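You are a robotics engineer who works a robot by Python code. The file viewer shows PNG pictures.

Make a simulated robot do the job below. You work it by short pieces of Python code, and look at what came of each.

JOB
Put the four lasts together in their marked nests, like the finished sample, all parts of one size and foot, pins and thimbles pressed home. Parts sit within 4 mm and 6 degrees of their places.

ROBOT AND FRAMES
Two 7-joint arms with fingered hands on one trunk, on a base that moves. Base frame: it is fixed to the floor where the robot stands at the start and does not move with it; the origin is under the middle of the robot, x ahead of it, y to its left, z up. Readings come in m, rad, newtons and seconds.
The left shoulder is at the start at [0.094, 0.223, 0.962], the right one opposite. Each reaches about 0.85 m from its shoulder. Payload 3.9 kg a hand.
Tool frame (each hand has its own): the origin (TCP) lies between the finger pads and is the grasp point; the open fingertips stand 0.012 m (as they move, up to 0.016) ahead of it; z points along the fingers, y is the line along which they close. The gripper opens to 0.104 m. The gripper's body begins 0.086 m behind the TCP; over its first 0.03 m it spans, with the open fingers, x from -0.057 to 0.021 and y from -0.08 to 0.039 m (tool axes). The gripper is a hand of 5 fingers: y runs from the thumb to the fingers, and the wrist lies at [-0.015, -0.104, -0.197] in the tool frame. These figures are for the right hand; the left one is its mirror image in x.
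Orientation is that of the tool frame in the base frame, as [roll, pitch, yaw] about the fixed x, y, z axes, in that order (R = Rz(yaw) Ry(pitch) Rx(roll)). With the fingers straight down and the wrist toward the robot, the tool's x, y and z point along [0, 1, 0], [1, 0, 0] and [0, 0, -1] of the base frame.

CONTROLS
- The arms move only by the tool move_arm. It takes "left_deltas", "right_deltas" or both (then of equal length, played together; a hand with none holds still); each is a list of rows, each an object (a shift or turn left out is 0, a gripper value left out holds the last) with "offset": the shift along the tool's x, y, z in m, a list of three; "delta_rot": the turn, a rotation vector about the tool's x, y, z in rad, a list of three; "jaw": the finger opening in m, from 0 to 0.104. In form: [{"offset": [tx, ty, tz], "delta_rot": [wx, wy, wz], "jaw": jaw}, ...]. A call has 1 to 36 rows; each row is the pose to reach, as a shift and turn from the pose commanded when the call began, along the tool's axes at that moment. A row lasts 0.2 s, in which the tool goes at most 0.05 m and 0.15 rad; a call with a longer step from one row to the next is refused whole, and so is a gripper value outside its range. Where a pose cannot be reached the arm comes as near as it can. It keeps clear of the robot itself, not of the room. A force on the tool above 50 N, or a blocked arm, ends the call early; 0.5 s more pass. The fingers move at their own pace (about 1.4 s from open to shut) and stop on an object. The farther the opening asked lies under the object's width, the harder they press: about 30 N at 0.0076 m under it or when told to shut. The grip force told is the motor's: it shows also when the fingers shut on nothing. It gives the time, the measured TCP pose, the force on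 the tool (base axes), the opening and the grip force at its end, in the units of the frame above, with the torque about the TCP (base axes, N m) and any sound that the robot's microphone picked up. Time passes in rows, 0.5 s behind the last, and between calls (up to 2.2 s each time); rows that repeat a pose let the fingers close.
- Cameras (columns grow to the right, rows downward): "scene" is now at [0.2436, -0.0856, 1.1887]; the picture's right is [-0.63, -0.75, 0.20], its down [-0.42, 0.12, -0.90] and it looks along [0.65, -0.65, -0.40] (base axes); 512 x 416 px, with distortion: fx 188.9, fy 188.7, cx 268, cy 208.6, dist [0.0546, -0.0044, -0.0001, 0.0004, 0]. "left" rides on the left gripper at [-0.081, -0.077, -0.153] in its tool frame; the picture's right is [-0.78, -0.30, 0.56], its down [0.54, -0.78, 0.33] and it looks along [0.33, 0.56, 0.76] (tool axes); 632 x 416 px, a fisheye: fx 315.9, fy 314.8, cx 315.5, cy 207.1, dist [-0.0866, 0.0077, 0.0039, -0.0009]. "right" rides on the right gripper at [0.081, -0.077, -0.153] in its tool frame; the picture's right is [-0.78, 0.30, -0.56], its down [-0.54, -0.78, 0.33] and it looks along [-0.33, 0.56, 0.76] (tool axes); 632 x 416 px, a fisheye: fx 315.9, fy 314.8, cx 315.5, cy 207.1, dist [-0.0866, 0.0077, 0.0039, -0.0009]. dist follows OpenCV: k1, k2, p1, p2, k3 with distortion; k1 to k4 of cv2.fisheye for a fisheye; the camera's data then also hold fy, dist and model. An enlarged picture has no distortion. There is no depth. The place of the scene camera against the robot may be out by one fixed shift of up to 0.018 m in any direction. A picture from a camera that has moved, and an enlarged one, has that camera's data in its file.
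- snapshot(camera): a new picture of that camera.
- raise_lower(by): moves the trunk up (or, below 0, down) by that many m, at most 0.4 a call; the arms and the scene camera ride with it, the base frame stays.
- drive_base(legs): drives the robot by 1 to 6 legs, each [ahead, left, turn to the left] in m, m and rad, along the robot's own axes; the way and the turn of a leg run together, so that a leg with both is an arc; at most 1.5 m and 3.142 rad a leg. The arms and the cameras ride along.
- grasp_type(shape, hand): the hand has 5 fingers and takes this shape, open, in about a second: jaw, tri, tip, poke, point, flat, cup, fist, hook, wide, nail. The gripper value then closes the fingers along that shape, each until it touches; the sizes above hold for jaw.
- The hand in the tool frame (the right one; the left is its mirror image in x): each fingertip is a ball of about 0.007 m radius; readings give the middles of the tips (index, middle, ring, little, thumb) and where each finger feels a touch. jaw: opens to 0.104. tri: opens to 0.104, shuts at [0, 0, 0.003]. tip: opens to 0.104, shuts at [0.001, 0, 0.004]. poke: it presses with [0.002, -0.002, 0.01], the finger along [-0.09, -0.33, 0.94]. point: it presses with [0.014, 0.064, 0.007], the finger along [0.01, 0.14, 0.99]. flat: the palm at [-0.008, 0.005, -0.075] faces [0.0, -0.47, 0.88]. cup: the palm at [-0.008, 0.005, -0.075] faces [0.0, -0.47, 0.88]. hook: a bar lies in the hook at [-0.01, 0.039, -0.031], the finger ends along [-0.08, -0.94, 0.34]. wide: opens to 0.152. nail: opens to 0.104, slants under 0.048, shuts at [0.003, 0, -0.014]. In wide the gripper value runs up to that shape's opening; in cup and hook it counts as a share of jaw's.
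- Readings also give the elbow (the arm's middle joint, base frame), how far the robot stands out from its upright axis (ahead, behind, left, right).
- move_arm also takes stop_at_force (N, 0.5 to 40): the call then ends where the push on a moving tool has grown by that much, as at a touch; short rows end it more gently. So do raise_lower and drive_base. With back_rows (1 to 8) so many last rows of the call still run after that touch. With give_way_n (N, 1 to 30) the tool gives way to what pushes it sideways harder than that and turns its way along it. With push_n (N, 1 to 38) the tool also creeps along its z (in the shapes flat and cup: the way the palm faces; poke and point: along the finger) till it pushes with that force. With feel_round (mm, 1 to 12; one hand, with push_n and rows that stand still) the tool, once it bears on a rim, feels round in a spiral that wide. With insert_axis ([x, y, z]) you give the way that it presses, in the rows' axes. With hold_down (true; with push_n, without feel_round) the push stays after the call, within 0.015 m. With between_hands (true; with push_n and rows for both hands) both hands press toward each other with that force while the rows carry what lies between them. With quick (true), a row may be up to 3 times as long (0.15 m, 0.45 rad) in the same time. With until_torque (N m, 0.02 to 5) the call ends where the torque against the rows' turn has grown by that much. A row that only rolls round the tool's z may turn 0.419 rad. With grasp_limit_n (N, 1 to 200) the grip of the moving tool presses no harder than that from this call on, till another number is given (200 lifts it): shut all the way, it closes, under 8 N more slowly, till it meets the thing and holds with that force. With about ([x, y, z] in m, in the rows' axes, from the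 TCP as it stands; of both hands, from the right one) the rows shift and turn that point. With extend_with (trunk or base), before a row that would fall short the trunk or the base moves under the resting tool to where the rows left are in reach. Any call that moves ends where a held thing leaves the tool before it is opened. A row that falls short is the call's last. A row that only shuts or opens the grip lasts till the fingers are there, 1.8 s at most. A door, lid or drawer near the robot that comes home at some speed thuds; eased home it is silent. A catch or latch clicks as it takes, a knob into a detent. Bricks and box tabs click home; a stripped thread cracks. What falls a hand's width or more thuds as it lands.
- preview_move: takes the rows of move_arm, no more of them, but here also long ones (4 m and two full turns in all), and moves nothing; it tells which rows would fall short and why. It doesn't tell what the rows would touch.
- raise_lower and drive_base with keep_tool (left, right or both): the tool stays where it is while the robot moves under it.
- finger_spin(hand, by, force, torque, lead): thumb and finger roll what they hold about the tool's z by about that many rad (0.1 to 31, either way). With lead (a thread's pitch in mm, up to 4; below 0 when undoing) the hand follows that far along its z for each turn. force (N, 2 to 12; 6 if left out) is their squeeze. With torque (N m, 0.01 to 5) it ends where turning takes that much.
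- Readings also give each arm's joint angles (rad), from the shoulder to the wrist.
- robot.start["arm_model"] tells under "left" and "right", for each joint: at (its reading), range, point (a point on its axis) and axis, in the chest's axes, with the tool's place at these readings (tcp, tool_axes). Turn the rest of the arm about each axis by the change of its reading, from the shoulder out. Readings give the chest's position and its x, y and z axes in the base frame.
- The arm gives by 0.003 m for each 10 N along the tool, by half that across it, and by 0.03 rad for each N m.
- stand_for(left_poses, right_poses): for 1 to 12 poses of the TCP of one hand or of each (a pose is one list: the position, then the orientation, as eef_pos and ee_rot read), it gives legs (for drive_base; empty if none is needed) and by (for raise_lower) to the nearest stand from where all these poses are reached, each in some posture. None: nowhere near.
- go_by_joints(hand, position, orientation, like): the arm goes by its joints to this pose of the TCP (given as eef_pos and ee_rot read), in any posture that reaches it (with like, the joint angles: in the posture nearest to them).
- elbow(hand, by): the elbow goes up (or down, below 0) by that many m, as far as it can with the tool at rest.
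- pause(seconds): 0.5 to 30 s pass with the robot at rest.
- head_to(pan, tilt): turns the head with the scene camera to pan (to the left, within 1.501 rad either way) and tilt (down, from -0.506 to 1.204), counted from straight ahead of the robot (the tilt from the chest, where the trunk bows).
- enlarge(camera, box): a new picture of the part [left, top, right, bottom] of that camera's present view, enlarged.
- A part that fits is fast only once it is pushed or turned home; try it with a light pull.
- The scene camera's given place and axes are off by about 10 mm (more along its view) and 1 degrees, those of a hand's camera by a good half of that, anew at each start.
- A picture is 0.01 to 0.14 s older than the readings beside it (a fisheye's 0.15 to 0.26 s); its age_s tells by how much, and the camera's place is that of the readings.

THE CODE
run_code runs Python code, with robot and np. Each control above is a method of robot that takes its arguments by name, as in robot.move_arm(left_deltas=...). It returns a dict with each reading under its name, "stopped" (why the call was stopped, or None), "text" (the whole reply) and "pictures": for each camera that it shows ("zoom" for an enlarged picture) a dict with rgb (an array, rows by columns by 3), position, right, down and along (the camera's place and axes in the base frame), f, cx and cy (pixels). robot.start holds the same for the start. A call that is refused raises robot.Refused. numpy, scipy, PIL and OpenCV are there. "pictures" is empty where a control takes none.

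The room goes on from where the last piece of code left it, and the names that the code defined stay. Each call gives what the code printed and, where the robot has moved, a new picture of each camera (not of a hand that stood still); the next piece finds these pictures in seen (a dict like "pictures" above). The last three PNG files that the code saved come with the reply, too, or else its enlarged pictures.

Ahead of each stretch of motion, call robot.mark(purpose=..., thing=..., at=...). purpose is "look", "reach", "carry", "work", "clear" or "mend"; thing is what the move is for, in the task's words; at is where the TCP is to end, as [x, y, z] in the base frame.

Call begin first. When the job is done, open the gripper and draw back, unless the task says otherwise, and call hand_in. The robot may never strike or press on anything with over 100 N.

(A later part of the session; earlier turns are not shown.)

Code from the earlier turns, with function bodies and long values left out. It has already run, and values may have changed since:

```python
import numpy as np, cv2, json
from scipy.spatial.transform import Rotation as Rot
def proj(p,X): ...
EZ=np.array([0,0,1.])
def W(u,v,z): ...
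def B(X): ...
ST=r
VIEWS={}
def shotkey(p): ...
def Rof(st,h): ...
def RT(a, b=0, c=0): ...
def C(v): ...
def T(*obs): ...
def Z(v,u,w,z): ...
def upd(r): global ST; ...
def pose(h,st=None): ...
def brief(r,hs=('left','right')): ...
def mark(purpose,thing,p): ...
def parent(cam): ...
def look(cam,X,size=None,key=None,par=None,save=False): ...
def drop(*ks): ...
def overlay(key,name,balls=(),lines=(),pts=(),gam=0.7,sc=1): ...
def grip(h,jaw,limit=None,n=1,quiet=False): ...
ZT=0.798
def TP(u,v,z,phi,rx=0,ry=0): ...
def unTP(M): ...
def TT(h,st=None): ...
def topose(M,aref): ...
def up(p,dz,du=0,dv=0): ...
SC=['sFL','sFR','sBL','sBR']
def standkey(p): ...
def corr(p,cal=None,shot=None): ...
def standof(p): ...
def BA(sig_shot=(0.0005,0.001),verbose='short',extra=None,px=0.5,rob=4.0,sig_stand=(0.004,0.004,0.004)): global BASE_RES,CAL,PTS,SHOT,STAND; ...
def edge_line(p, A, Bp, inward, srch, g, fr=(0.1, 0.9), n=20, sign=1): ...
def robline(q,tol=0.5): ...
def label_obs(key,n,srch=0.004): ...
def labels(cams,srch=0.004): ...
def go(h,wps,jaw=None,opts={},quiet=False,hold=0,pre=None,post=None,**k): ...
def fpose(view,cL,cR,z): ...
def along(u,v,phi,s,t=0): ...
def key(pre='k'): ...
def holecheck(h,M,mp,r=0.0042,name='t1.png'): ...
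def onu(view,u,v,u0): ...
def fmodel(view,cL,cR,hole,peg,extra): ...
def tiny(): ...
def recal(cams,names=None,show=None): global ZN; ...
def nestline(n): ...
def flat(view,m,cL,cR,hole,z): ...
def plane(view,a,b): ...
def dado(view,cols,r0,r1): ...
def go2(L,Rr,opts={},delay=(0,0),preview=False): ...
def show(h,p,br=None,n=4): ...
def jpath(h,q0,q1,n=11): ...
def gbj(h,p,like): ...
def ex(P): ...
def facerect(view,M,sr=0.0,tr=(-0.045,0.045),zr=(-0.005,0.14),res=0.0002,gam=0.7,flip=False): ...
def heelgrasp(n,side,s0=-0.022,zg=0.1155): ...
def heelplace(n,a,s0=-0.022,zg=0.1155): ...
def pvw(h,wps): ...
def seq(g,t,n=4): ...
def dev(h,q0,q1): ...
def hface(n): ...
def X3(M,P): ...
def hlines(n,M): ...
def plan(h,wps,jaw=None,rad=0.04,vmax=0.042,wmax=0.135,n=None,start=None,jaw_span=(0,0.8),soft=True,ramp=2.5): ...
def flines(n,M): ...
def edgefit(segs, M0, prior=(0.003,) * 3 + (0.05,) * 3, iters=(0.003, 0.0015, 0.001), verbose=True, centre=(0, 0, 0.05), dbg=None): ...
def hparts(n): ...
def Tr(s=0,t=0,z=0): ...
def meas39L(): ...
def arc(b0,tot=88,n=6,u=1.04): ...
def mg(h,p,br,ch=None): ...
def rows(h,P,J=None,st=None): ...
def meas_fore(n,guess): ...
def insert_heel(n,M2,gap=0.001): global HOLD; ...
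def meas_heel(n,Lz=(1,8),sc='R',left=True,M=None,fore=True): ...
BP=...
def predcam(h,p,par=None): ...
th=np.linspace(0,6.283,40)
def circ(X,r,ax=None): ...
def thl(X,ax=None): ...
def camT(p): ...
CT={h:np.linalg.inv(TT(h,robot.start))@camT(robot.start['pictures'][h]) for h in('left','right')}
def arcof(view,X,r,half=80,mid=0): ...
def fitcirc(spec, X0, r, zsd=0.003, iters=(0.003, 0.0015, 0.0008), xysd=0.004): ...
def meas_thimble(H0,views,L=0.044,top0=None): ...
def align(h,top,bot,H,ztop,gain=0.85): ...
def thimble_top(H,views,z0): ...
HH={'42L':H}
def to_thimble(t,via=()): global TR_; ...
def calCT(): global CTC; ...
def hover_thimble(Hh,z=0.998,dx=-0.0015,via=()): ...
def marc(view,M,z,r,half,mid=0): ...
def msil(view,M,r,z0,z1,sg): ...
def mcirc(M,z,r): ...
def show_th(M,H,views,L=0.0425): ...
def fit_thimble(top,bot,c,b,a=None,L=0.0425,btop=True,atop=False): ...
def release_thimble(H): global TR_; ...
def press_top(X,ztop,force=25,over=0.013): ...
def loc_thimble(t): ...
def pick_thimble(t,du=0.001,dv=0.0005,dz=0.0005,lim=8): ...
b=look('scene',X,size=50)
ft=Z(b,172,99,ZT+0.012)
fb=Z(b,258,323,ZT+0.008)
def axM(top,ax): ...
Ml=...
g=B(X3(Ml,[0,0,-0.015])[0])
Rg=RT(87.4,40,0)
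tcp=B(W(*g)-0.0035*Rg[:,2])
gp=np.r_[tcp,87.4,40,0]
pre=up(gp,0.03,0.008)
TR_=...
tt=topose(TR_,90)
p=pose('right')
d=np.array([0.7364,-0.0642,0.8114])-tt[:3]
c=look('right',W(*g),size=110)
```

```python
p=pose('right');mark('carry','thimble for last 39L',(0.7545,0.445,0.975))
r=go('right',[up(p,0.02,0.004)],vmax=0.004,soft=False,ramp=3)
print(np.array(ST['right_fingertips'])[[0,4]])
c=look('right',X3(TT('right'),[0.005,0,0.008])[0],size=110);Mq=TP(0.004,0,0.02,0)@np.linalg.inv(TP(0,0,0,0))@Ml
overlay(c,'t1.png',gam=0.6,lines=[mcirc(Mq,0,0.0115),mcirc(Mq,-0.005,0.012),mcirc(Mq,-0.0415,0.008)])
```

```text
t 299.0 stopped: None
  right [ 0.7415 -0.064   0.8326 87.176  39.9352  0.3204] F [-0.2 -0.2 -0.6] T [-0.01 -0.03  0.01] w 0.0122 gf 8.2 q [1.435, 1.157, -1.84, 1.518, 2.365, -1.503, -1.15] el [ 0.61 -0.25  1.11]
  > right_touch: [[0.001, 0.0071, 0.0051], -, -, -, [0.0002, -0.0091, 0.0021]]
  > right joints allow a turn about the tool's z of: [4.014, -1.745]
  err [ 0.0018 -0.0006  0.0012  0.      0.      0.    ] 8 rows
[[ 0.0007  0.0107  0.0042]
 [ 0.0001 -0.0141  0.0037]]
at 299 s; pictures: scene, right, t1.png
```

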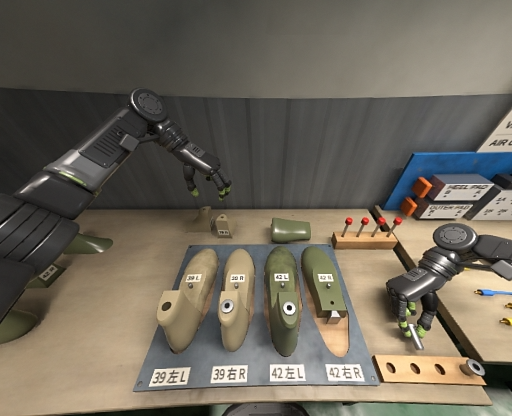

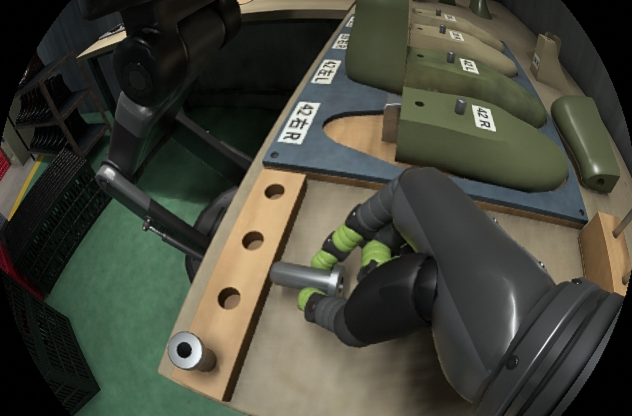

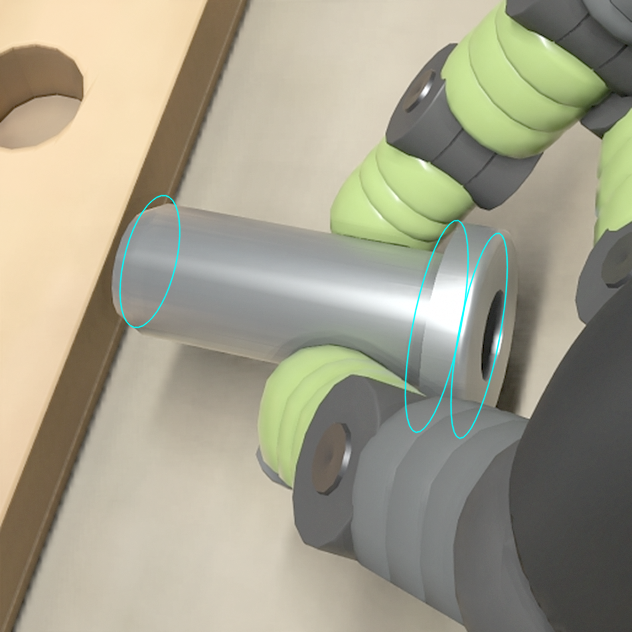

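```python
HT=np.linalg.inv(TT('right'))@Mq;print(HT.round(4))
H=W(0.7550,0.4451,0.9442)
Tg=np.eye(4);Tg[:3,:3]=RT(130,-44,0);Tg[:3,3]=W(0.755,0.445,1.0);Mv=Tg@HT;print(B(Mv[:3,2]))
Tg[:3,3]+=H+[0,0,0.0425+0.018]-Mv[:3,3];tg=topose(Tg,130);print(tg)
wps=[(0.76,-0.05,0.90,95,12,0),(0.80,0.04,1.0,115,-32,0),(0.80,0.2,1.015,128,-44,0),(0.77,0.40,1.012,130,-44,0),tg]
P,_=plan('right',wps,vmax=0.027,wmax=0.115,ramp=6);print(len(P))
if pvw('right',wps+[up(tg,-0.036)]):
    r=go('right',wps,vmax=0.027,wmax=0.115,ramp=6,hold=1 if len(P)<36 else 0)
```

```text
[[-0.453   0.5503 -0.7014 -0.0087]
 [ 0.7717  0.636   0.0007 -0.0004]
 [ 0.4465 -0.5409 -0.7128 -0.006 ]
 [ 0.      0.      0.      1.    ]]
[0.0068 0.0066 1.    ]
[  0.7532   0.444    0.9943 130.     -44.       0.    ]
33
every row is in reach
t 306.6 stopped: None
  right [  0.7504   0.4434   0.9957 129.5749 -44.2896  -0.3204] F [ 0.9 -0.1 -0.3] T [ 0.03  0.04 -0.01] w 0.0111 gf 8.0 q [1.731, 0.209, -1.63, 2.121, 1.096, -0.625, -0.351] el [ 0.79 -0.01  1.17]
  > right_touch: [[0.0013, 0.0056, 0.0044], -, -, -, [0.0015, -0.009, 0.0031]]
  > right joints allow a turn about the tool's z of: [1.92, -1.92]
  err [-0.0027 -0.0006  0.0014 -0.4251 -0.2896 -0.3204] 34 rows
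at 307 s; pictures: scene, right
```

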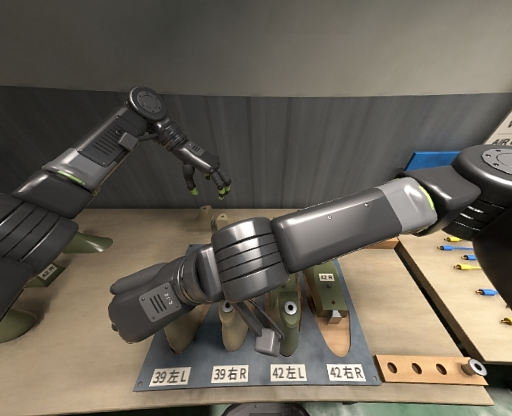

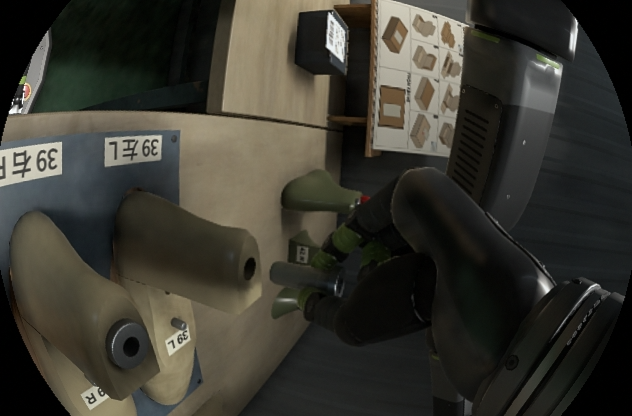

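```python
recal(['scene','right','left'],names=SC+['b39R','b39L'])
Mt=TT('right')@HT;X=X3(Mt,[0,0,-0.035])[0];c,a=look('right',X,size=140),look('left',X,size=90)
H=fitcirc([(c,179,0),(a,179,0)],H,0.0083,zsd=0.002,iters=(0.003,0.0015,0.0008));print(B(H))
def fit2(M,views,L=0.0415,zs=(-0.026,)):
    for it in range(2):
        segs=[]
        for v,z0,ftop in views:
            segs+=[(v,msil(v,M,0.008,z0,-L+0.001,s)) for s in(1,-1)]+[(v,marc(v,M,-0.045,0.006,45))]
            if ftop:segs+=[(v,marc(v,M,0,0.0047,179)),(v,marc(v,M,-0.005,0.012,45))]
        M=edgefit(segs,M,prior=(0.003,0.003,0.003,0.06,0.06,1e-4),iters=(0.003,0.0015,0.0008) if it==0 else(0.0008,),centre=(0,0,-0.02),verbose=it==1)
    return M
Mt=fit2(Mt,[(c,-0.024,True),(a,-0.024,True)])
top,bot=Mt[:3,3],X3(Mt,[0,0,-0.0425])[0];print(B(top),B(bot),B(H),B(Mt[:3,2]));show_th(Mt,H,[c,a],L=0.0415)
```

```text
GOAL {'39L': array([0.7828, 0.4469]), '39R': array([0.7813, 0.3311]), '42L': array([0.7756, 0.2178]), '42R': array([0.7745, 0.102 ])} PHI -0.56 dz 0.0011 scale 0.9980419096764453
17 obs; shots [array([ 0.1, -0. ,  0.2,  0.2, -0.1,  0.1]), array([ 1.7, -0. , -0.4, -0.1, -0.6,  0.4]), array([-0.4,  0.1, -0.6,  0.3, -0.2, -0.3])]
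[0.7557 0.4455 0.9438]
fit [ 0.7527  0.4443  1.0078 90.3047 -0.3058 -0.3809] sd [0.0001 0.0001 0.0001 0.006  0.0089 0.0001]
   res [('v819', 10, -0.04), ('v819', 10, 0.01), ('v819', 6, -0.27), ('v819', 19, -0.14), ('v819', 12, 0.16), ('v820', 10, -0.01), ('v820', 10, 0.22), ('v820', 6, -0.13), ('v820', 8, -0.2), ('v820', 10, 0.13)]
[0.7527 0.4443 1.0078] [0.7529 0.4446 0.9653] [0.7557 0.4455 0.9438] [-0.0053 -0.0067  1.    ]
at 307 s; pictures: t1.png, t2.png
```

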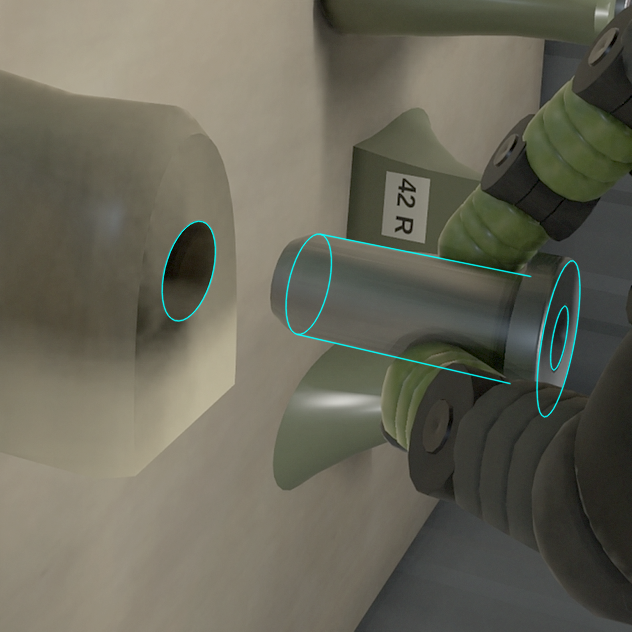

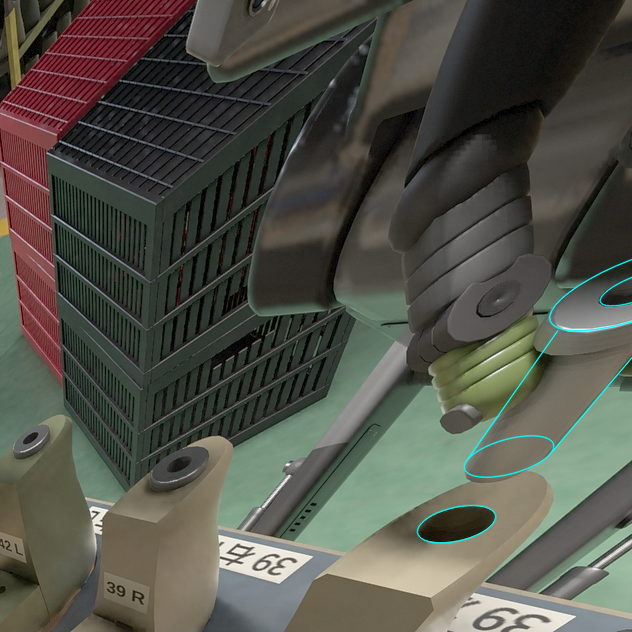

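```python
tg=align('right',top,bot,H,0.970,gain=0.8);print(tg-pose('right'))
mark('work','thimble into heel 39L',tg)
r=go('right',[up(tg,0.027),tg],vmax=0.004,wmax=0.02,rad=0.001,soft=False,ramp=1.5,opts={'stop_at_force':5})
c=look('right',H+0.015*EZ,size=130);overlay(c,'t1.png',gam=0.55)
```

```text
[ 0.0029  0.0011 -0.0378  0.0783  0.3823  0.1125]
t 308.7 stopped: stopped in row 8 (right hand): the force on the tool changed by as much as was asked; the commanded pose now lies on the row's line, as far along as the tool got
  right [  0.7544   0.4438   0.9761 130.0905 -43.7167   0.2631] F [0.3 0.6 0.7] T [ 0.03  0.02 -0.02] w 0.0115 gf 11.6 q [1.689, 0.201, -1.66, 2.103, 1.054, -0.618, -0.36] el [ 0.79 -0.01  1.16]
  > right_touch: [[0.0013, 0.0067, 0.004], -, -, -, [-0.0002, -0.0082, 0.0035]]
  > right joints allow a turn about the tool's z of: [1.92, -1.92]
  > stopped in row 8 (right hand): the force on the tool changed by as much as was asked; the commanded pose now lies on the row's line, as far along as the tool got
  err [ 0.0011 -0.0007  0.0182  0.4374  0.1907  0.4711] 11 rows
at 309 s; pictures: scene, right, t1.png
```

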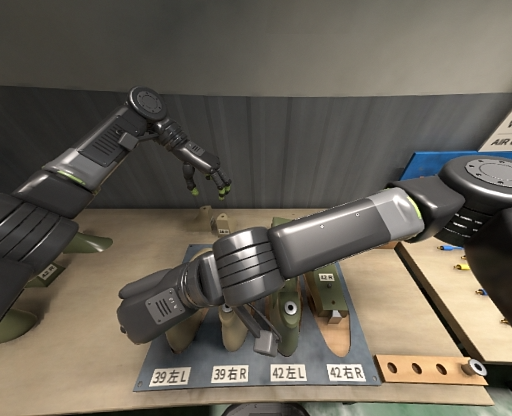

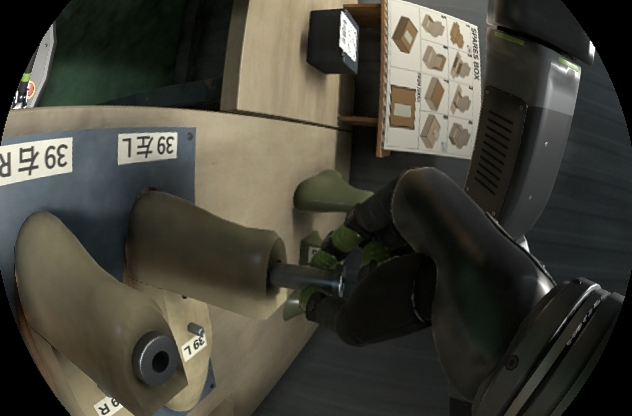

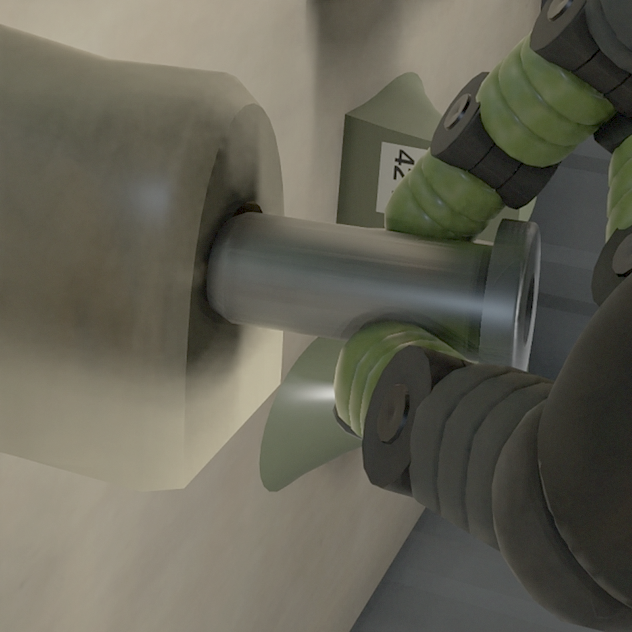

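```python
recal(['scene','right','left'],names=SC+['b39R','b39L'])
Mt=TT('right')@np.linalg.inv(TT('right',VIEWS[a]['state']))@Mt;X=X3(Mt,[0,0,-0.03])[0];c,a=look('right',X,size=140),look('left',X,size=75)
Mt=fit2(Mt,[(c,-0.024,True),(a,-0.024,True)])
top,bot=Mt[:3,3],X3(Mt,[0,0,-0.0425])[0];print(B(top),B(bot),B(H),B(Mt[:3,2]));show_th(Mt,H,[c,a],L=0.0415)
overlay(a,'t3.png',gam=0.6)
```

```text
GOAL {'39L': array([0.7827, 0.4469]), '39R': array([0.7812, 0.3311]), '42L': array([0.7755, 0.2178]), '42R': array([0.7744, 0.102 ])} PHI -0.55 dz 0.0011 scale 0.9980896620259333
17 obs; shots [array([ 0. , -0. ,  0.1,  0.1, -0.2,  0.1]), array([ 0.5, -1.1, -0.2, -1.7, -0.2, -1.8]), array([-0.3,  0.4, -0.8,  0.2, -0.2,  0.1])]
fit [ 0.7542  0.4471  0.9878 90.3108 -1.3114  8.0991] sd [0.0002 0.0001 0.0001 0.0056 0.008  0.0001]
   res [('v839', 10, -0.17), ('v839', 10, 0.04), ('v839', 6, -0.19), ('v839', 19, 0.01), ('v839', 12, 0.01), ('v840', 10, 0.07), ('v840', 10, -0.22), ('v840', 6, -0.21), ('v840', 19, -0.23), ('v840', 12, 0.08)]
[0.7542 0.4471 0.9878] [0.7552 0.4412 0.9457] [0.7557 0.4455 0.9438] [-0.0236  0.1407  0.9898]
at 309 s; pictures: t1.png, t2.png, t3.png
```

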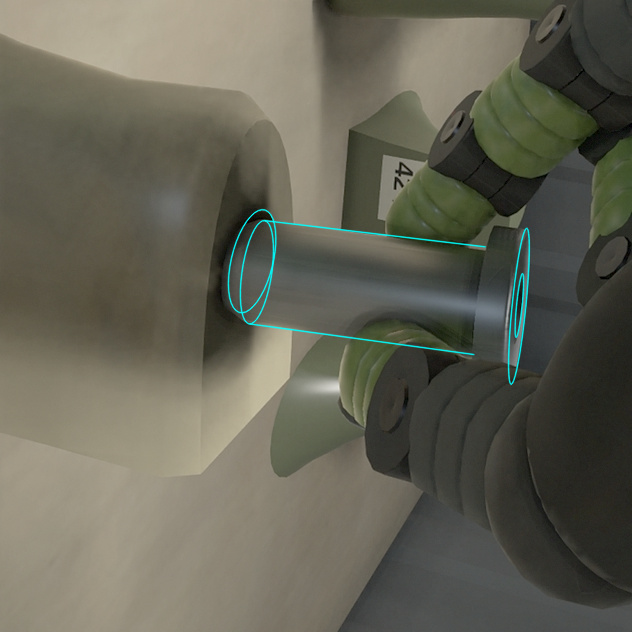

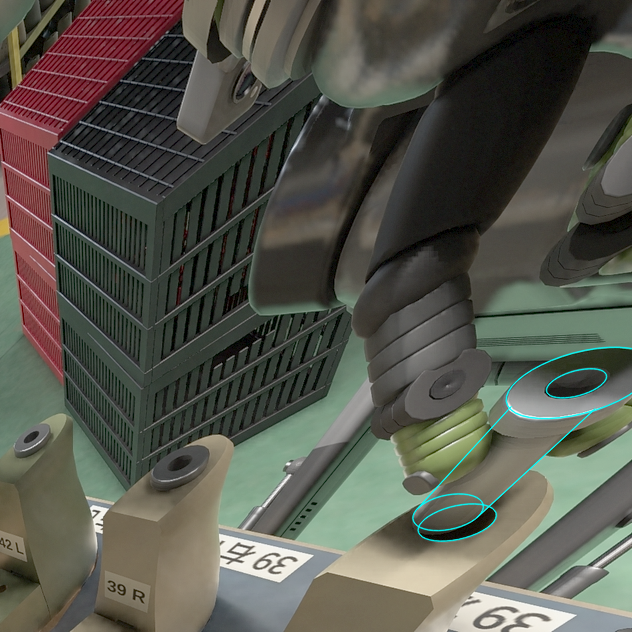

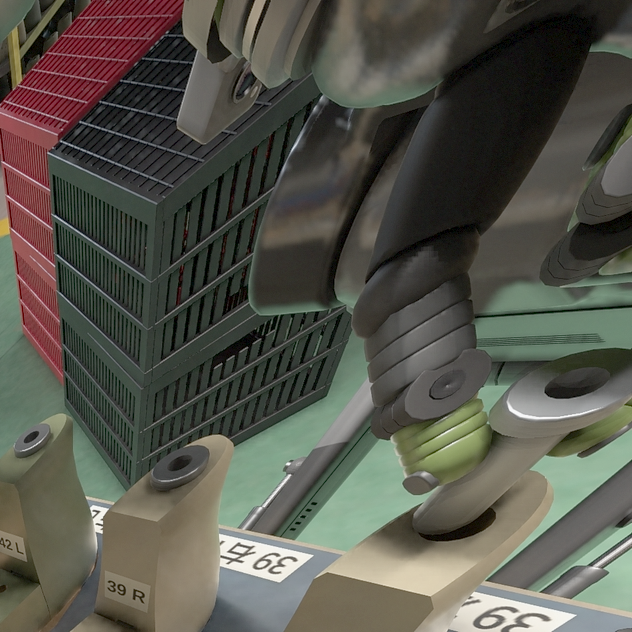

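```python
def tilt_in(h,top,bot,H,depth=0.018,over=0.0005,force=5):
    p=pose(h);ax=(top-bot)/np.linalg.norm(top-bot);dr=np.r_[ax[:2],0];dr/=np.linalg.norm(dr)
    t0=align(h,top,bot,H+over*dr,top[2],gain=0.25);t1=align(h,top,bot,H,top[2],gain=0.9);print(t0-p,t1-p)
    P=[(p+up(t0,0.0006))/2,t0,t0,up(0.8*t0+0.2*t1,-0.0015),up(0.55*t0+0.45*t1,-0.003),up(0.25*t0+0.75*t1,-0.005),up(t1,-0.008)]+[up(t1,-z) for z in np.linspace(0.008,depth,int(np.ceil((depth-0.008)/0.004))+1)[1:]]
    r=upd(robot.move_arm(**{h+'_deltas':rows(h,P)},stop_at_force=force));brief(r,(h,));return r
r=tilt_in('right',top,X3(Mt,[0,0,-0.044])[0],H,depth=0.018)
c=look('right',H+0.015*EZ,size=130);overlay(c,'t1.png',gam=0.55)
```

```text
[ 0.0005  0.0039 -0.0001 -1.7284 -1.0125 -2.4779] [ 0.0011  0.0005 -0.0003 -6.6489 -3.3758 -9.3231]
t 311.2 stopped: None
  right [  0.754    0.4434   0.9576 123.4442 -47.0971  -9.2586] F [0.8 0.8 2.3] T [-0.02 -0.01 -0.03] w 0.0119 gf 8.3 q [1.529, 0.267, -1.658, 2.122, 0.871, -0.534, -0.347] el [ 0.79 -0.03  1.11]
  > right_touch: [[0.0019, 0.0078, 0.0031], -, -, -, [0.001, -0.0108, 0.005]]
  > right joints allow a turn about the tool's z of: [1.571, -1.92]
at 311 s; pictures: scene, right, t1.png
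```

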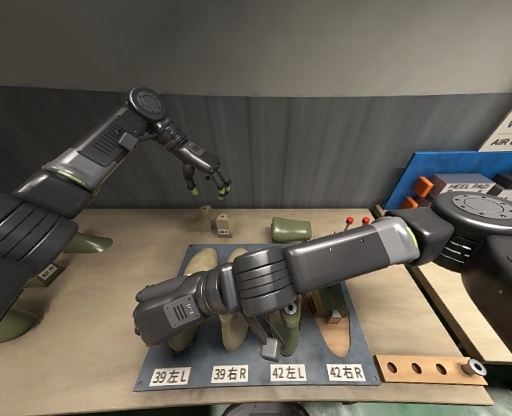

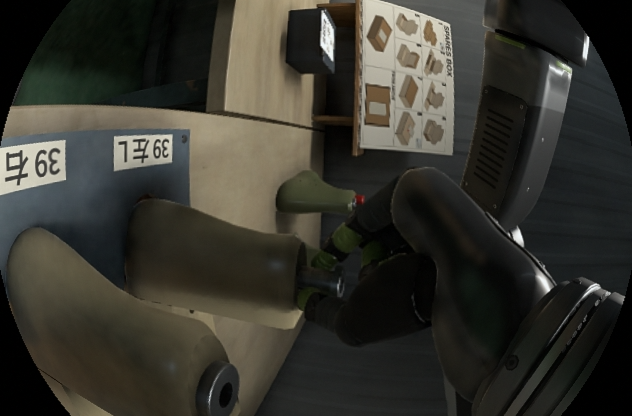

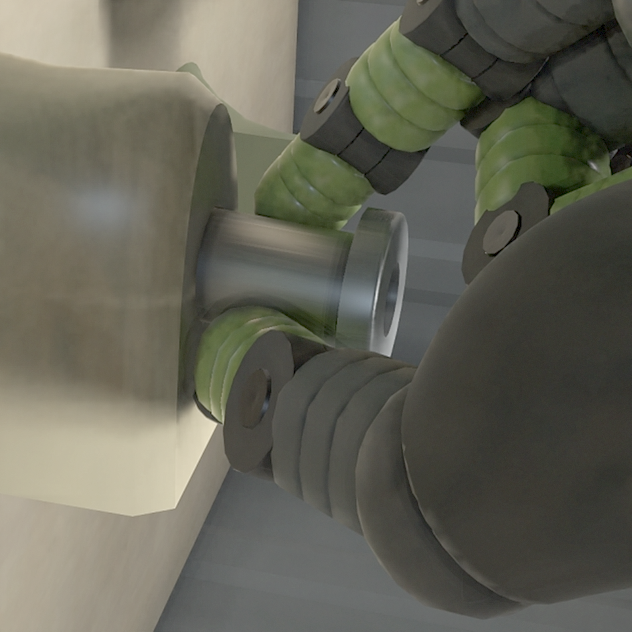

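```python
def release_thimble(H,a=90):
    p=pose('right');Hb=B(H);tgp=np.array([Hb[0],Hb[1]-0.001,0.973,a,0,0]);mark('work','thimble',up(tgp,-0.012))
    P,_=plan('right',[up(p,0.014)+np.r_[0,0,0,(tgp-p)[3:]*0.1],up((p+tgp)/2,0.013),tgp],vmax=0.008,wmax=0.125,rad=0.004,soft=True)
    d=[float(x) for x in Rof(ST,'right').T@EZ*0.0015]
    R_=[{'offset':d,'jaw':0.022},{'offset':d,'jaw':0.036},{'offset':d,'jaw':0.036},{'offset':d,'jaw':0.036}]+rows('right',P)
    r=upd(robot.move_arm(right_deltas=R_,grasp_limit_n=20));brief(r,('right',))
    recal(['scene','right','left'],names=SC+['b39R','b39L'])
    vs=[look('right',H+0.006*EZ,size=110),look('scene',H+0.006*EZ,size=50),look('left',H+0.006*EZ,size=50)];vs=[v for v in vs if v]
    global TR_
    TR_=camT(C(vs[0]))@np.linalg.inv(CTC['right']);print('true tool',topose(TR_,90))
    return thimble_top(H,vs,0.951)
t_=release_thimble(H,100)
```

```text
t 315.9 stopped: None
  right [  0.7571   0.4443   0.9725 100.0676  -0.2292  -0.2058] F [ 0.4 -0.1 -0.5] T [-0.03  0.03 -0.01] w 0.0361 gf 0.1 q [1.679, 0.047, -1.527, 1.74, 1.667, -0.96, -0.084] el [0.8  0.04 1.16]
  > right joints allow a turn about the tool's z of: [1.92, -1.396]
GOAL {'39L': array([0.7827, 0.447 ]), '39R': array([0.7812, 0.3311]), '42L': array([0.7755, 0.2178]), '42R': array([0.7744, 0.102 ])} PHI -0.55 dz 0.001 scale 0.9982730327109625
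22 obs; shots [array([-1.5, -0.4,  0.2,  0.3, -3.2, -0.8]), array([-0.7, -1. ,  1.1, -1. , -1.5,  1.4]), array([-1.9,  0.5,  0.3, -0.4, -4.3, -0. ])]
true tool [  0.7572   0.4459   0.9719 100.1538  -0.3576  -0.1525]
thimble top [0.7557 0.4458 0.9503]
at 316 s; pictures: scene, right, t1.png, t2.png, t3.png
```

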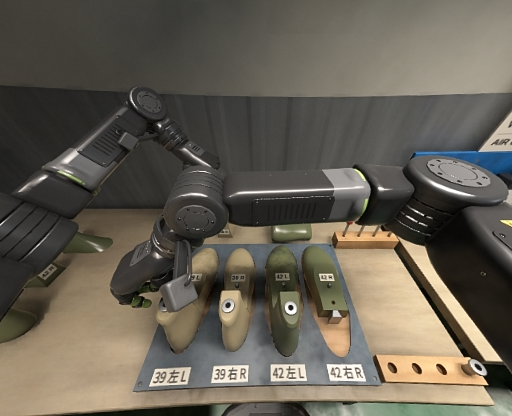

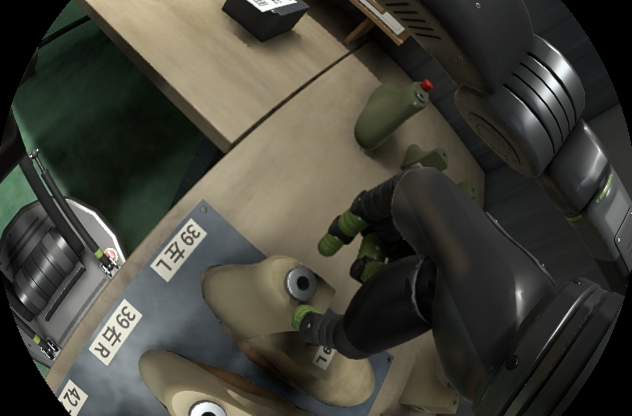

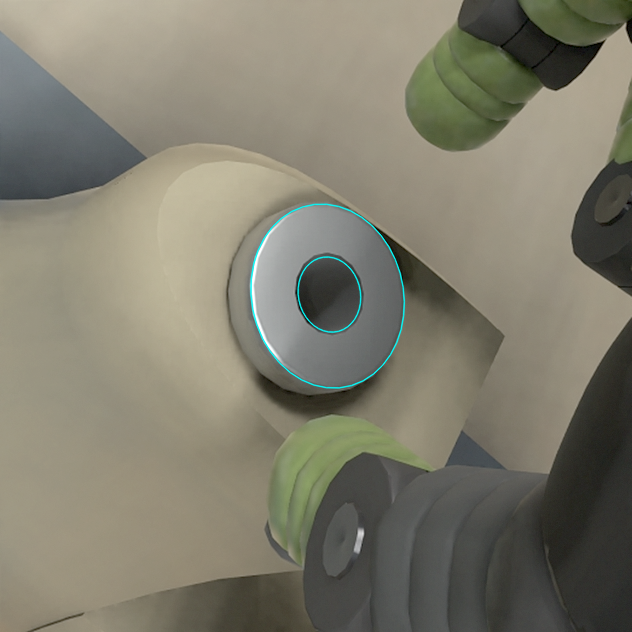

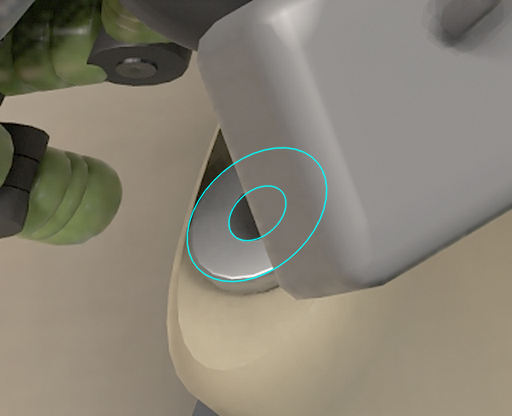

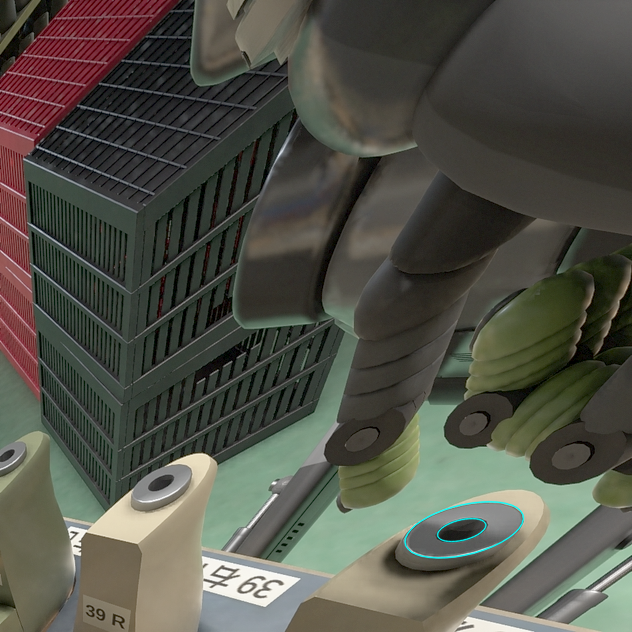

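```python
r=press_top(t_,t_[2]);HH['39L']=H
print(np.array(ST['right_fingertips'])[[0,4]])
```

```text
t 319.7 stopped: stopped in row 11 (right hand): the force on the tool changed by as much as was asked; the commanded pose now lies on the row's line, as far along as the tool got
  right [  0.7574   0.4457   0.961  100.2394  -0.1719  -0.034 ] F [-0.9 -1.1  0.9] T [-0.02  0.02  0.01] w 0.0 gf 19.9 q [1.676, 0.047, -1.55, 1.744, 1.658, -0.941, -0.082] el [0.8  0.04 1.16]
  > right joints allow a turn about the tool's z of: [2.094, -1.396]
  > heard: snap
  > stopped in row 11 (right hand): the force on the tool changed by as much as was asked; the commanded pose now lies on the row's line, as far along as the tool got
[[ 0.0024  0.0012  0.0024]
 [-0.0037 -0.0049  0.003 ]]
at 320 s; pictures: scene, right
```

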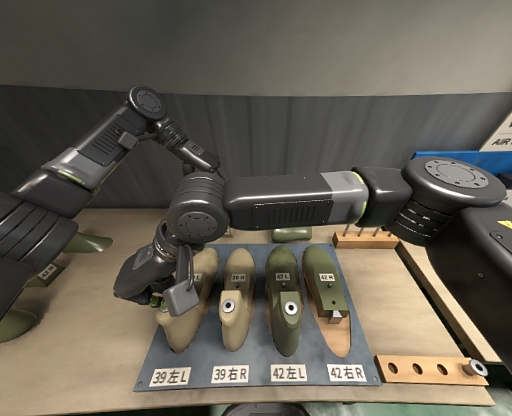

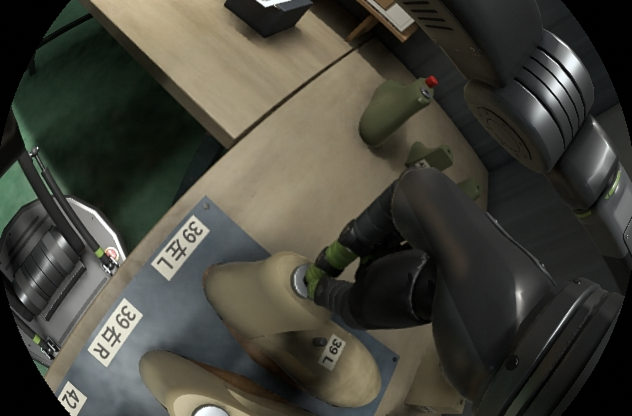

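```python
def bparts(n):
    L,R,hole,ts=hface(n);k=1.0 if n[:2]=='42' else 39/42
    L=L[4:]-[0,0,0.046];R=R[4:]-[0,0,0.046];hc=np.array([0.0163*k,ts,0.088])
    return dict(L=L,R=R,hc=hc,hole=hc+0.0042*np.stack([np.cos(th),np.sin(th),0*th],1),top=np.array([L[-1],R[-1]]),bot=np.array([L[0],R[0]]))
def blines(n,M):
    q=bparts(n);return [X3(M,np.vstack([q['L'],q['R'][::-1],q['L'][:1]])),X3(M,q['hole'])]
a=look('left',W(1.06,0.42,0.85),size=150)
for n,views in(('39R',[a,'a87','a59']),('39L',[a,'a87','a59'])):
    q=bparts(n);segs=[]
    for v in views:
        segs+=[(v,q['hole']),(v,q['top'])]
        if n=='39R' or v!=a:segs+=[(v,q['L'][:5]),(v,q['R'][:5])]
        if n=='39R':segs+=[(v,q['bot'])]
    BP[n]=edgefit(segs,BP[n],prior=(0.003,0.003,0.001,0.002,0.002,0.05),iters=(0.002,0.001,0.0008))
overlay(a,'t1.png',lines=blines('39R',BP['39R'])+blines('39L',BP['39L']));overlay('a87','t2.png',lines=blines('39R',BP['39R'])+blines('39L',BP['39L']))
parR=parent('right')
for p in [(1.0,0.01,0.98,90,0,0),(1.0,0.01,0.98,115,0,0),(0.96,0.05,1.02,110,0,0),(0.93,0.06,1.03,105,0,0)]:
    q=predcam('right',p,parR);print(p,B(q['position']),proj(q,np.array([W(0.79,0.33,0.86),W(0.79,0.33,0.97),W(0.79,0.445,0.86),W(0.79,0.445,0.97)])).round(0).tolist())
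```

```text
fit [ 1.0335  0.3982  0.8    -3.9118 -0.1863  0.1219] sd [0.0001 0.0001 0.0002 0.0025 0.0015 0.004 ]
   res [('v864', 17, -0.2), ('v864', 22, 0.1), ('v864', 56, 0.05), ('v864', 56, -0.18), ('v864', 34, 0.26), ('a87', 17, -0.1), ('a87', 22, 0.14), ('a87', 56, 0.12), ('a87', 56, -0.34), ('a87', 34, -0.19), ('a59', 17, -0.29), ('a59', 22, 0.04), ('a59', 52, 0.31), ('a59', 56, -0.18), ('a59', 34, -0.12)]
fit [ 1.0881  0.4491  0.8005 86.5781  0.0094 -0.2596] sd [0.0001 0.0003 0.0002 0.002  0.0024 0.0037]
   res [('v864', 17, -0.4), ('v864', 22, -0.07), ('a87', 17, -0.35), ('a87', 22, 0.07), ('a87', 56, -0.09), ('a87', 55, -0.18), ('a59', 17, -0.2), ('a59', 22, 0.12), ('a59', 48, 0.0), ('a59', 54, -0.1)]
(1.0, 0.01, 0.98, 90, 0, 0) [ 0.9092 -0.0631  1.1356] [[231.0, 28.0], [265.0, -26.0], [263.0, 7.0], [295.0, -36.0]]
(1.0, 0.01, 0.98, 115, 0, 0) [ 0.9486 -0.0946  1.1356] [[321.0, 66.0], [363.0, 24.0], [356.0, 60.0], [393.0, 26.0]]
(0.96, 0.05, 1.02, 110, 0, 0) [ 0.8997 -0.0497  1.1756] [[293.0, 94.0], [333.0, 49.0], [330.0, 77.0], [367.0, 41.0]]
(0.93, 0.06, 1.03, 105, 0, 0) [ 0.8612 -0.0341  1.1856] [[283.0, 105.0], [324.0, 60.0], [319.0, 82.0], [356.0, 45.0]]
at 320 s; pictures: t1.png, t2.png
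```

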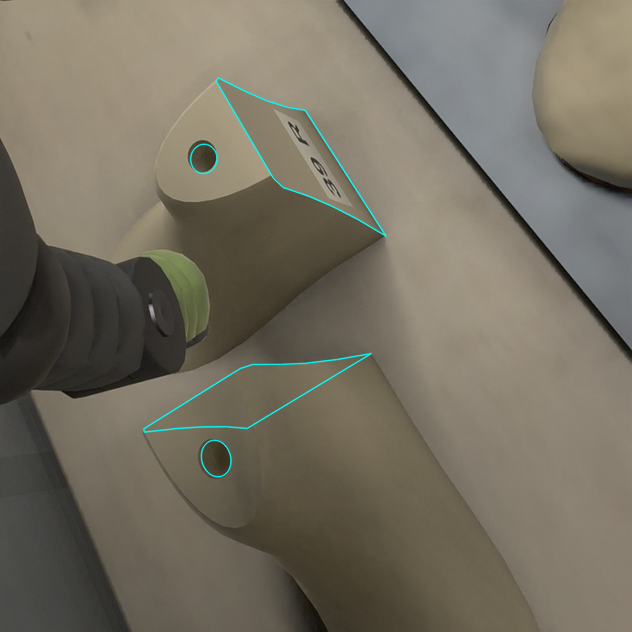

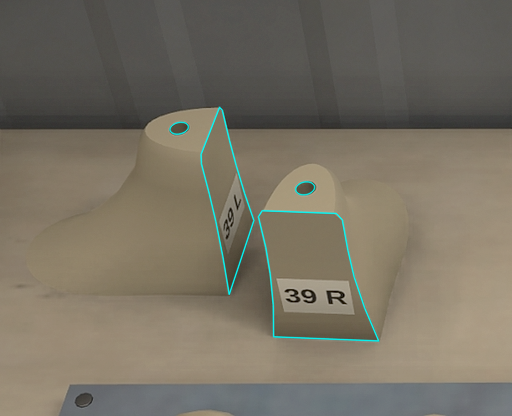

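```python
def blockgrasp(n,side,s0=0.015,zg=0.064):
    F=unTP(BP[n]);u,v=along(F[0],F[1],F[3],s0,0);return np.array([u,v,ZT+zg,F[3]+side,0,0])
g=blockgrasp('39R',-90);print(g)
recal(['left'],names=SC+['b39R','b39L'])
TL_=camT(corr(parent('left')))@np.linalg.inv(CTC['left']);off=pose('left')-topose(TL_,-100);print(off)
mark('reach','instep block 39R',g)
p=pose('right');gl=g+np.r_[off[:3],0,0,0]
Ls=dict(wps=[up(gl,0.07),up(gl,0.036)],jaw=0.058,vmax=0.016,rad=0.02);Rs=dict(wps=[up(p,0.05),(0.85,0.2,1.025,105,0,0),(0.96,0.05,1.02,110,0,0)],jaw=0.036,vmax=0.04,ramp=3)
go2(Ls,Rs,delay=(5,0),preview=True)
```

```text
[  1.0484   0.3972   0.863  -93.9118   0.       0.    ]
GOAL {'39L': array([0.7827, 0.447 ]), '39R': array([0.7812, 0.3311]), '42L': array([0.7755, 0.2178]), '42R': array([0.7744, 0.102 ])} PHI -0.55 dz 0.001 scale 0.9982747246765129
6 obs; shots [array([ 0.5, -0.3, -0.8,  0.6,  0.6,  1.2])]
[-0.001   0.0011 -0.     -0.0877 -0.019  -0.2935]
17 every row is in reach
left fingertips at the last pose, as now bent (base frame): [[0.969, -0.512, 0.895], [0.98, -0.526, 0.895], [1.025, -0.51, 0.954], [1.033, -0.518, 0.961], [1.034, -0.47, 0.896]]
right fingertips at the last pose, as now bent (base frame): [[0.687, -0.663, 1.016], [0.695, -0.673, 1.076], [0.708, -0.682, 1.083], [0.717, -0.688, 1.089], [0.689, -0.673, 1.017]]
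at 320 s; pictures: scene, 1722_zoom.png, 1723_zoom.png, 1724_zoom.png
```

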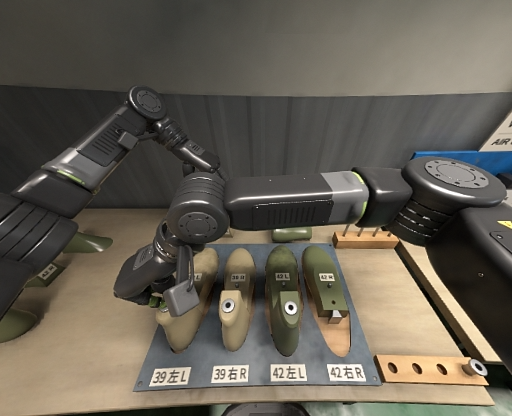

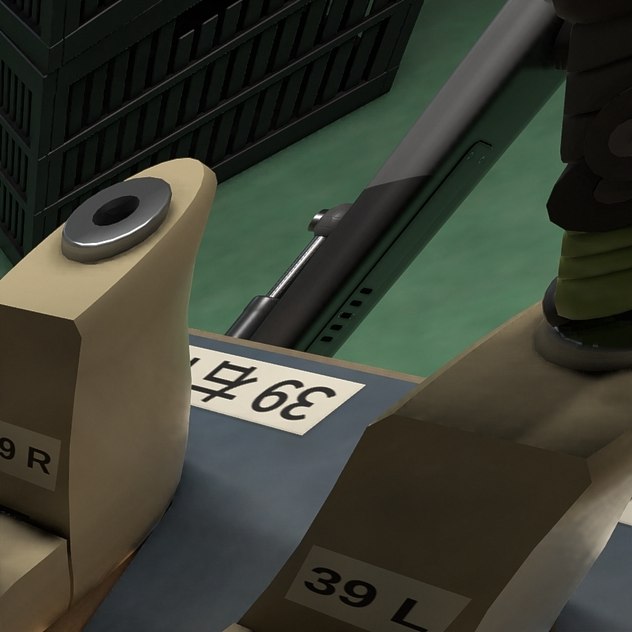

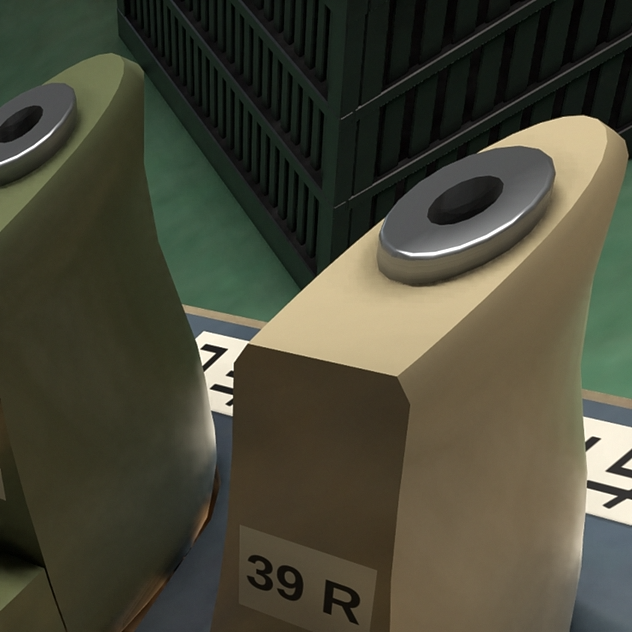

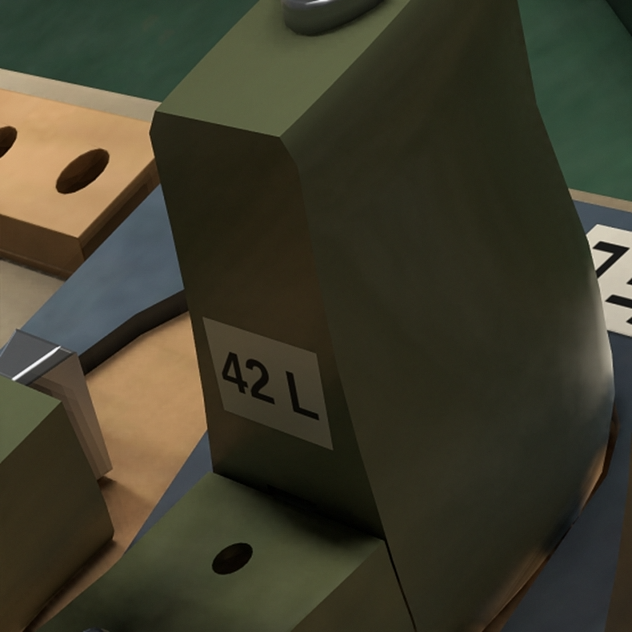

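```python
Rs['jaw_span']=(0.2,0.8)
go2(Ls,Rs,delay=(6,0))
recal(['left','right','scene'],names=SC+['b39R','b39L'])
a=look('left',W(*g[:3])+0.02*EZ,size=150);TL_=camT(C(a))@np.linalg.inv(CTC['left']);print(topose(TL_,-94),g)
overlay(a,'t1.png',lines=blines('39R',BP['39R'])+blines('39L',BP['39L']),balls=X3(TL_,np.array(ST['left_fingertips'])[[0,1,4]]));print(np.array(ST['left_fingertips']))
```

```text
t 324.4 stopped: None
  left [  1.0448   0.3971   0.8998 -93.7068   0.1719   0.1485] F [0.6 0.1 0.3] T [ 0.   -0.01  0.03] w 0.0576 gf 0.0 q [1.326, 0.391, -0.956, 0.88, 1.639, -1.527, -1.229] el [0.78 0.59 1.06]
  right [  0.9584   0.0485   1.02   109.8651  -0.0573   0.034 ] F [ 0.6 -0.  -0.3] T [ 0.02 -0.01  0.01] w 0.0351 gf 0.0 q [1.628, 0.693, -1.283, 1.189, 2.103, -1.705, -1.323] el [ 0.73 -0.16  1.15]
  > left joints allow a turn about the tool's z of: [0.349, -3.665]
  > right joints allow a turn about the tool's z of: [4.538, -1.396]
  err left [-0.0026 -0.0011  0.0008  0.2051  0.1719  0.1485]
  err right [-0.0016 -0.0015  0.     -0.1349 -0.0573  0.034 ]
GOAL {'39L': array([0.7827, 0.4471]), '39R': array([0.7812, 0.3312]), '42L': array([0.7755, 0.2179]), '42R': array([0.7744, 0.102 ])} PHI -0.54 dz 0.001 scale 0.9983270688071735
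18 obs; shots [array([-0.9,  0.4,  1.3,  1.2, -0.1,  1. ]), array([-1. ,  0.1, -0.1,  0.3, -0. ,  0.1]), array([ 0. ,  0. ,  0.1, -0. , -0. ,  0.2])]
[  1.0471   0.3962   0.8992 -93.7568   0.0884   0.3708] [  1.0484   0.3972   0.863  -93.9118   0.       0.    ]
[[-0.0078  0.0356  0.0038]
 [ 0.0085  0.0362  0.004 ]
 [ 0.0255 -0.0073 -0.0554]
 [ 0.036  -0.0081 -0.0624]
 [-0.0001 -0.0368  0.0033]]
at 324 s; pictures: scene, right, left, t1.png
```

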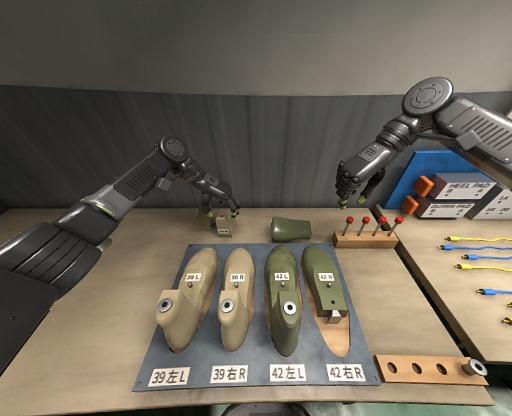

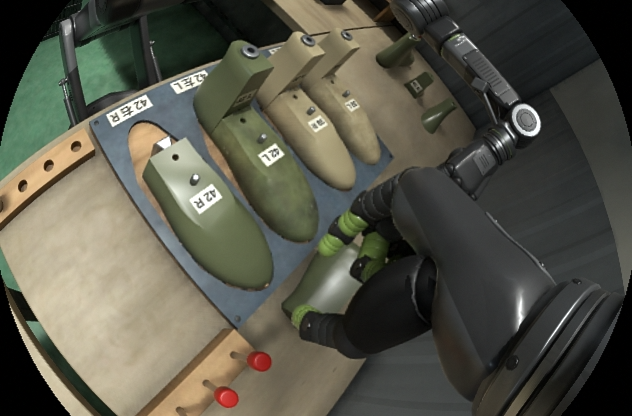

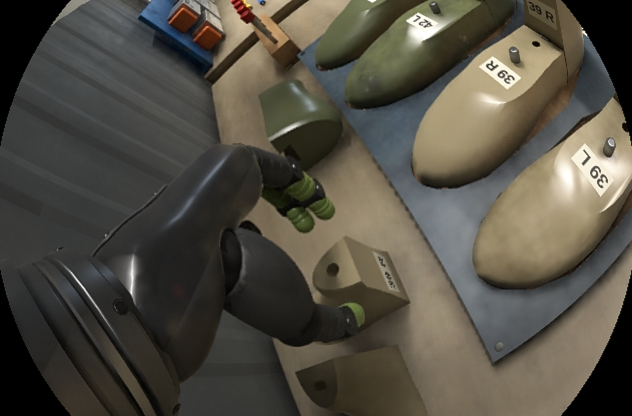

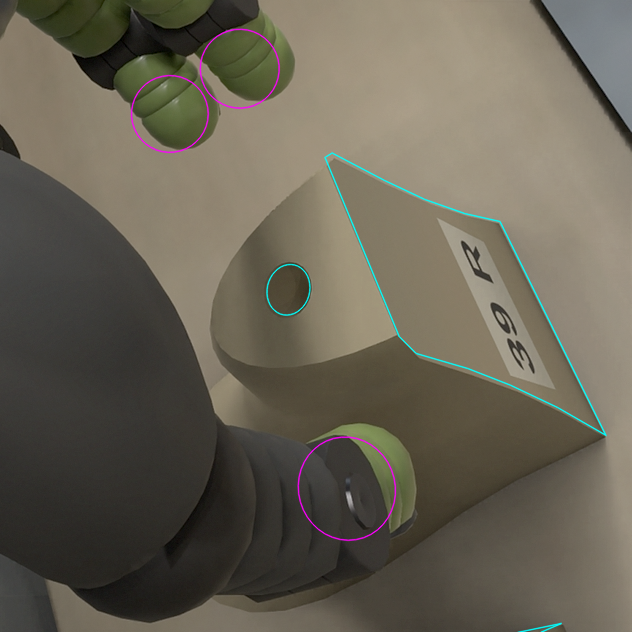

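```python
for h in('left','right'):
    S={}
    for k,p in VIEWS.items():
        if p['cam']==h and 'state' in p and h+'_eef_pos' in p['state']:
            M=np.eye(4);M[:3,:3]=p['pR'];M[:3,3]=p['pp'];S[shotkey(p)]=np.linalg.inv(TT(h,p['state']))@M
    A_=np.array(list(S.values()));t=np.median(A_[:,:3,3],0);print(h,len(A_),t,A_[:,:3,3].std(0),CT[h][:3,3])
    CT[h][:3,3]=t;CT[h][:3,:3]=Rot.from_matrix(A_[:,:3,:3]).mean().as_matrix()
calCT()
TL_=camT(C(a))@np.linalg.inv(CTC['left']);print(topose(TL_,-94),g)
overlay(a,'t1.png',lines=blines('39R',BP['39R'])+blines('39L',BP['39L']),balls=X3(TL_,np.array(ST['left_fingertips'])[[0,1,4]]))
```

```text
left 52 [-0.081  -0.0755 -0.1523] [0.0009 0.0007 0.0011] [-0.0823 -0.0762 -0.1515]
right 57 [ 0.082  -0.0772 -0.152 ] [0.0013 0.0015 0.0008] [ 0.0831 -0.0772 -0.1518]
[  1.0462   0.3968   0.8993 -93.7907   0.0759   0.1846] [  1.0484   0.3972   0.863  -93.9118   0.       0.    ]
at 324 s; pictures: t1.png
```

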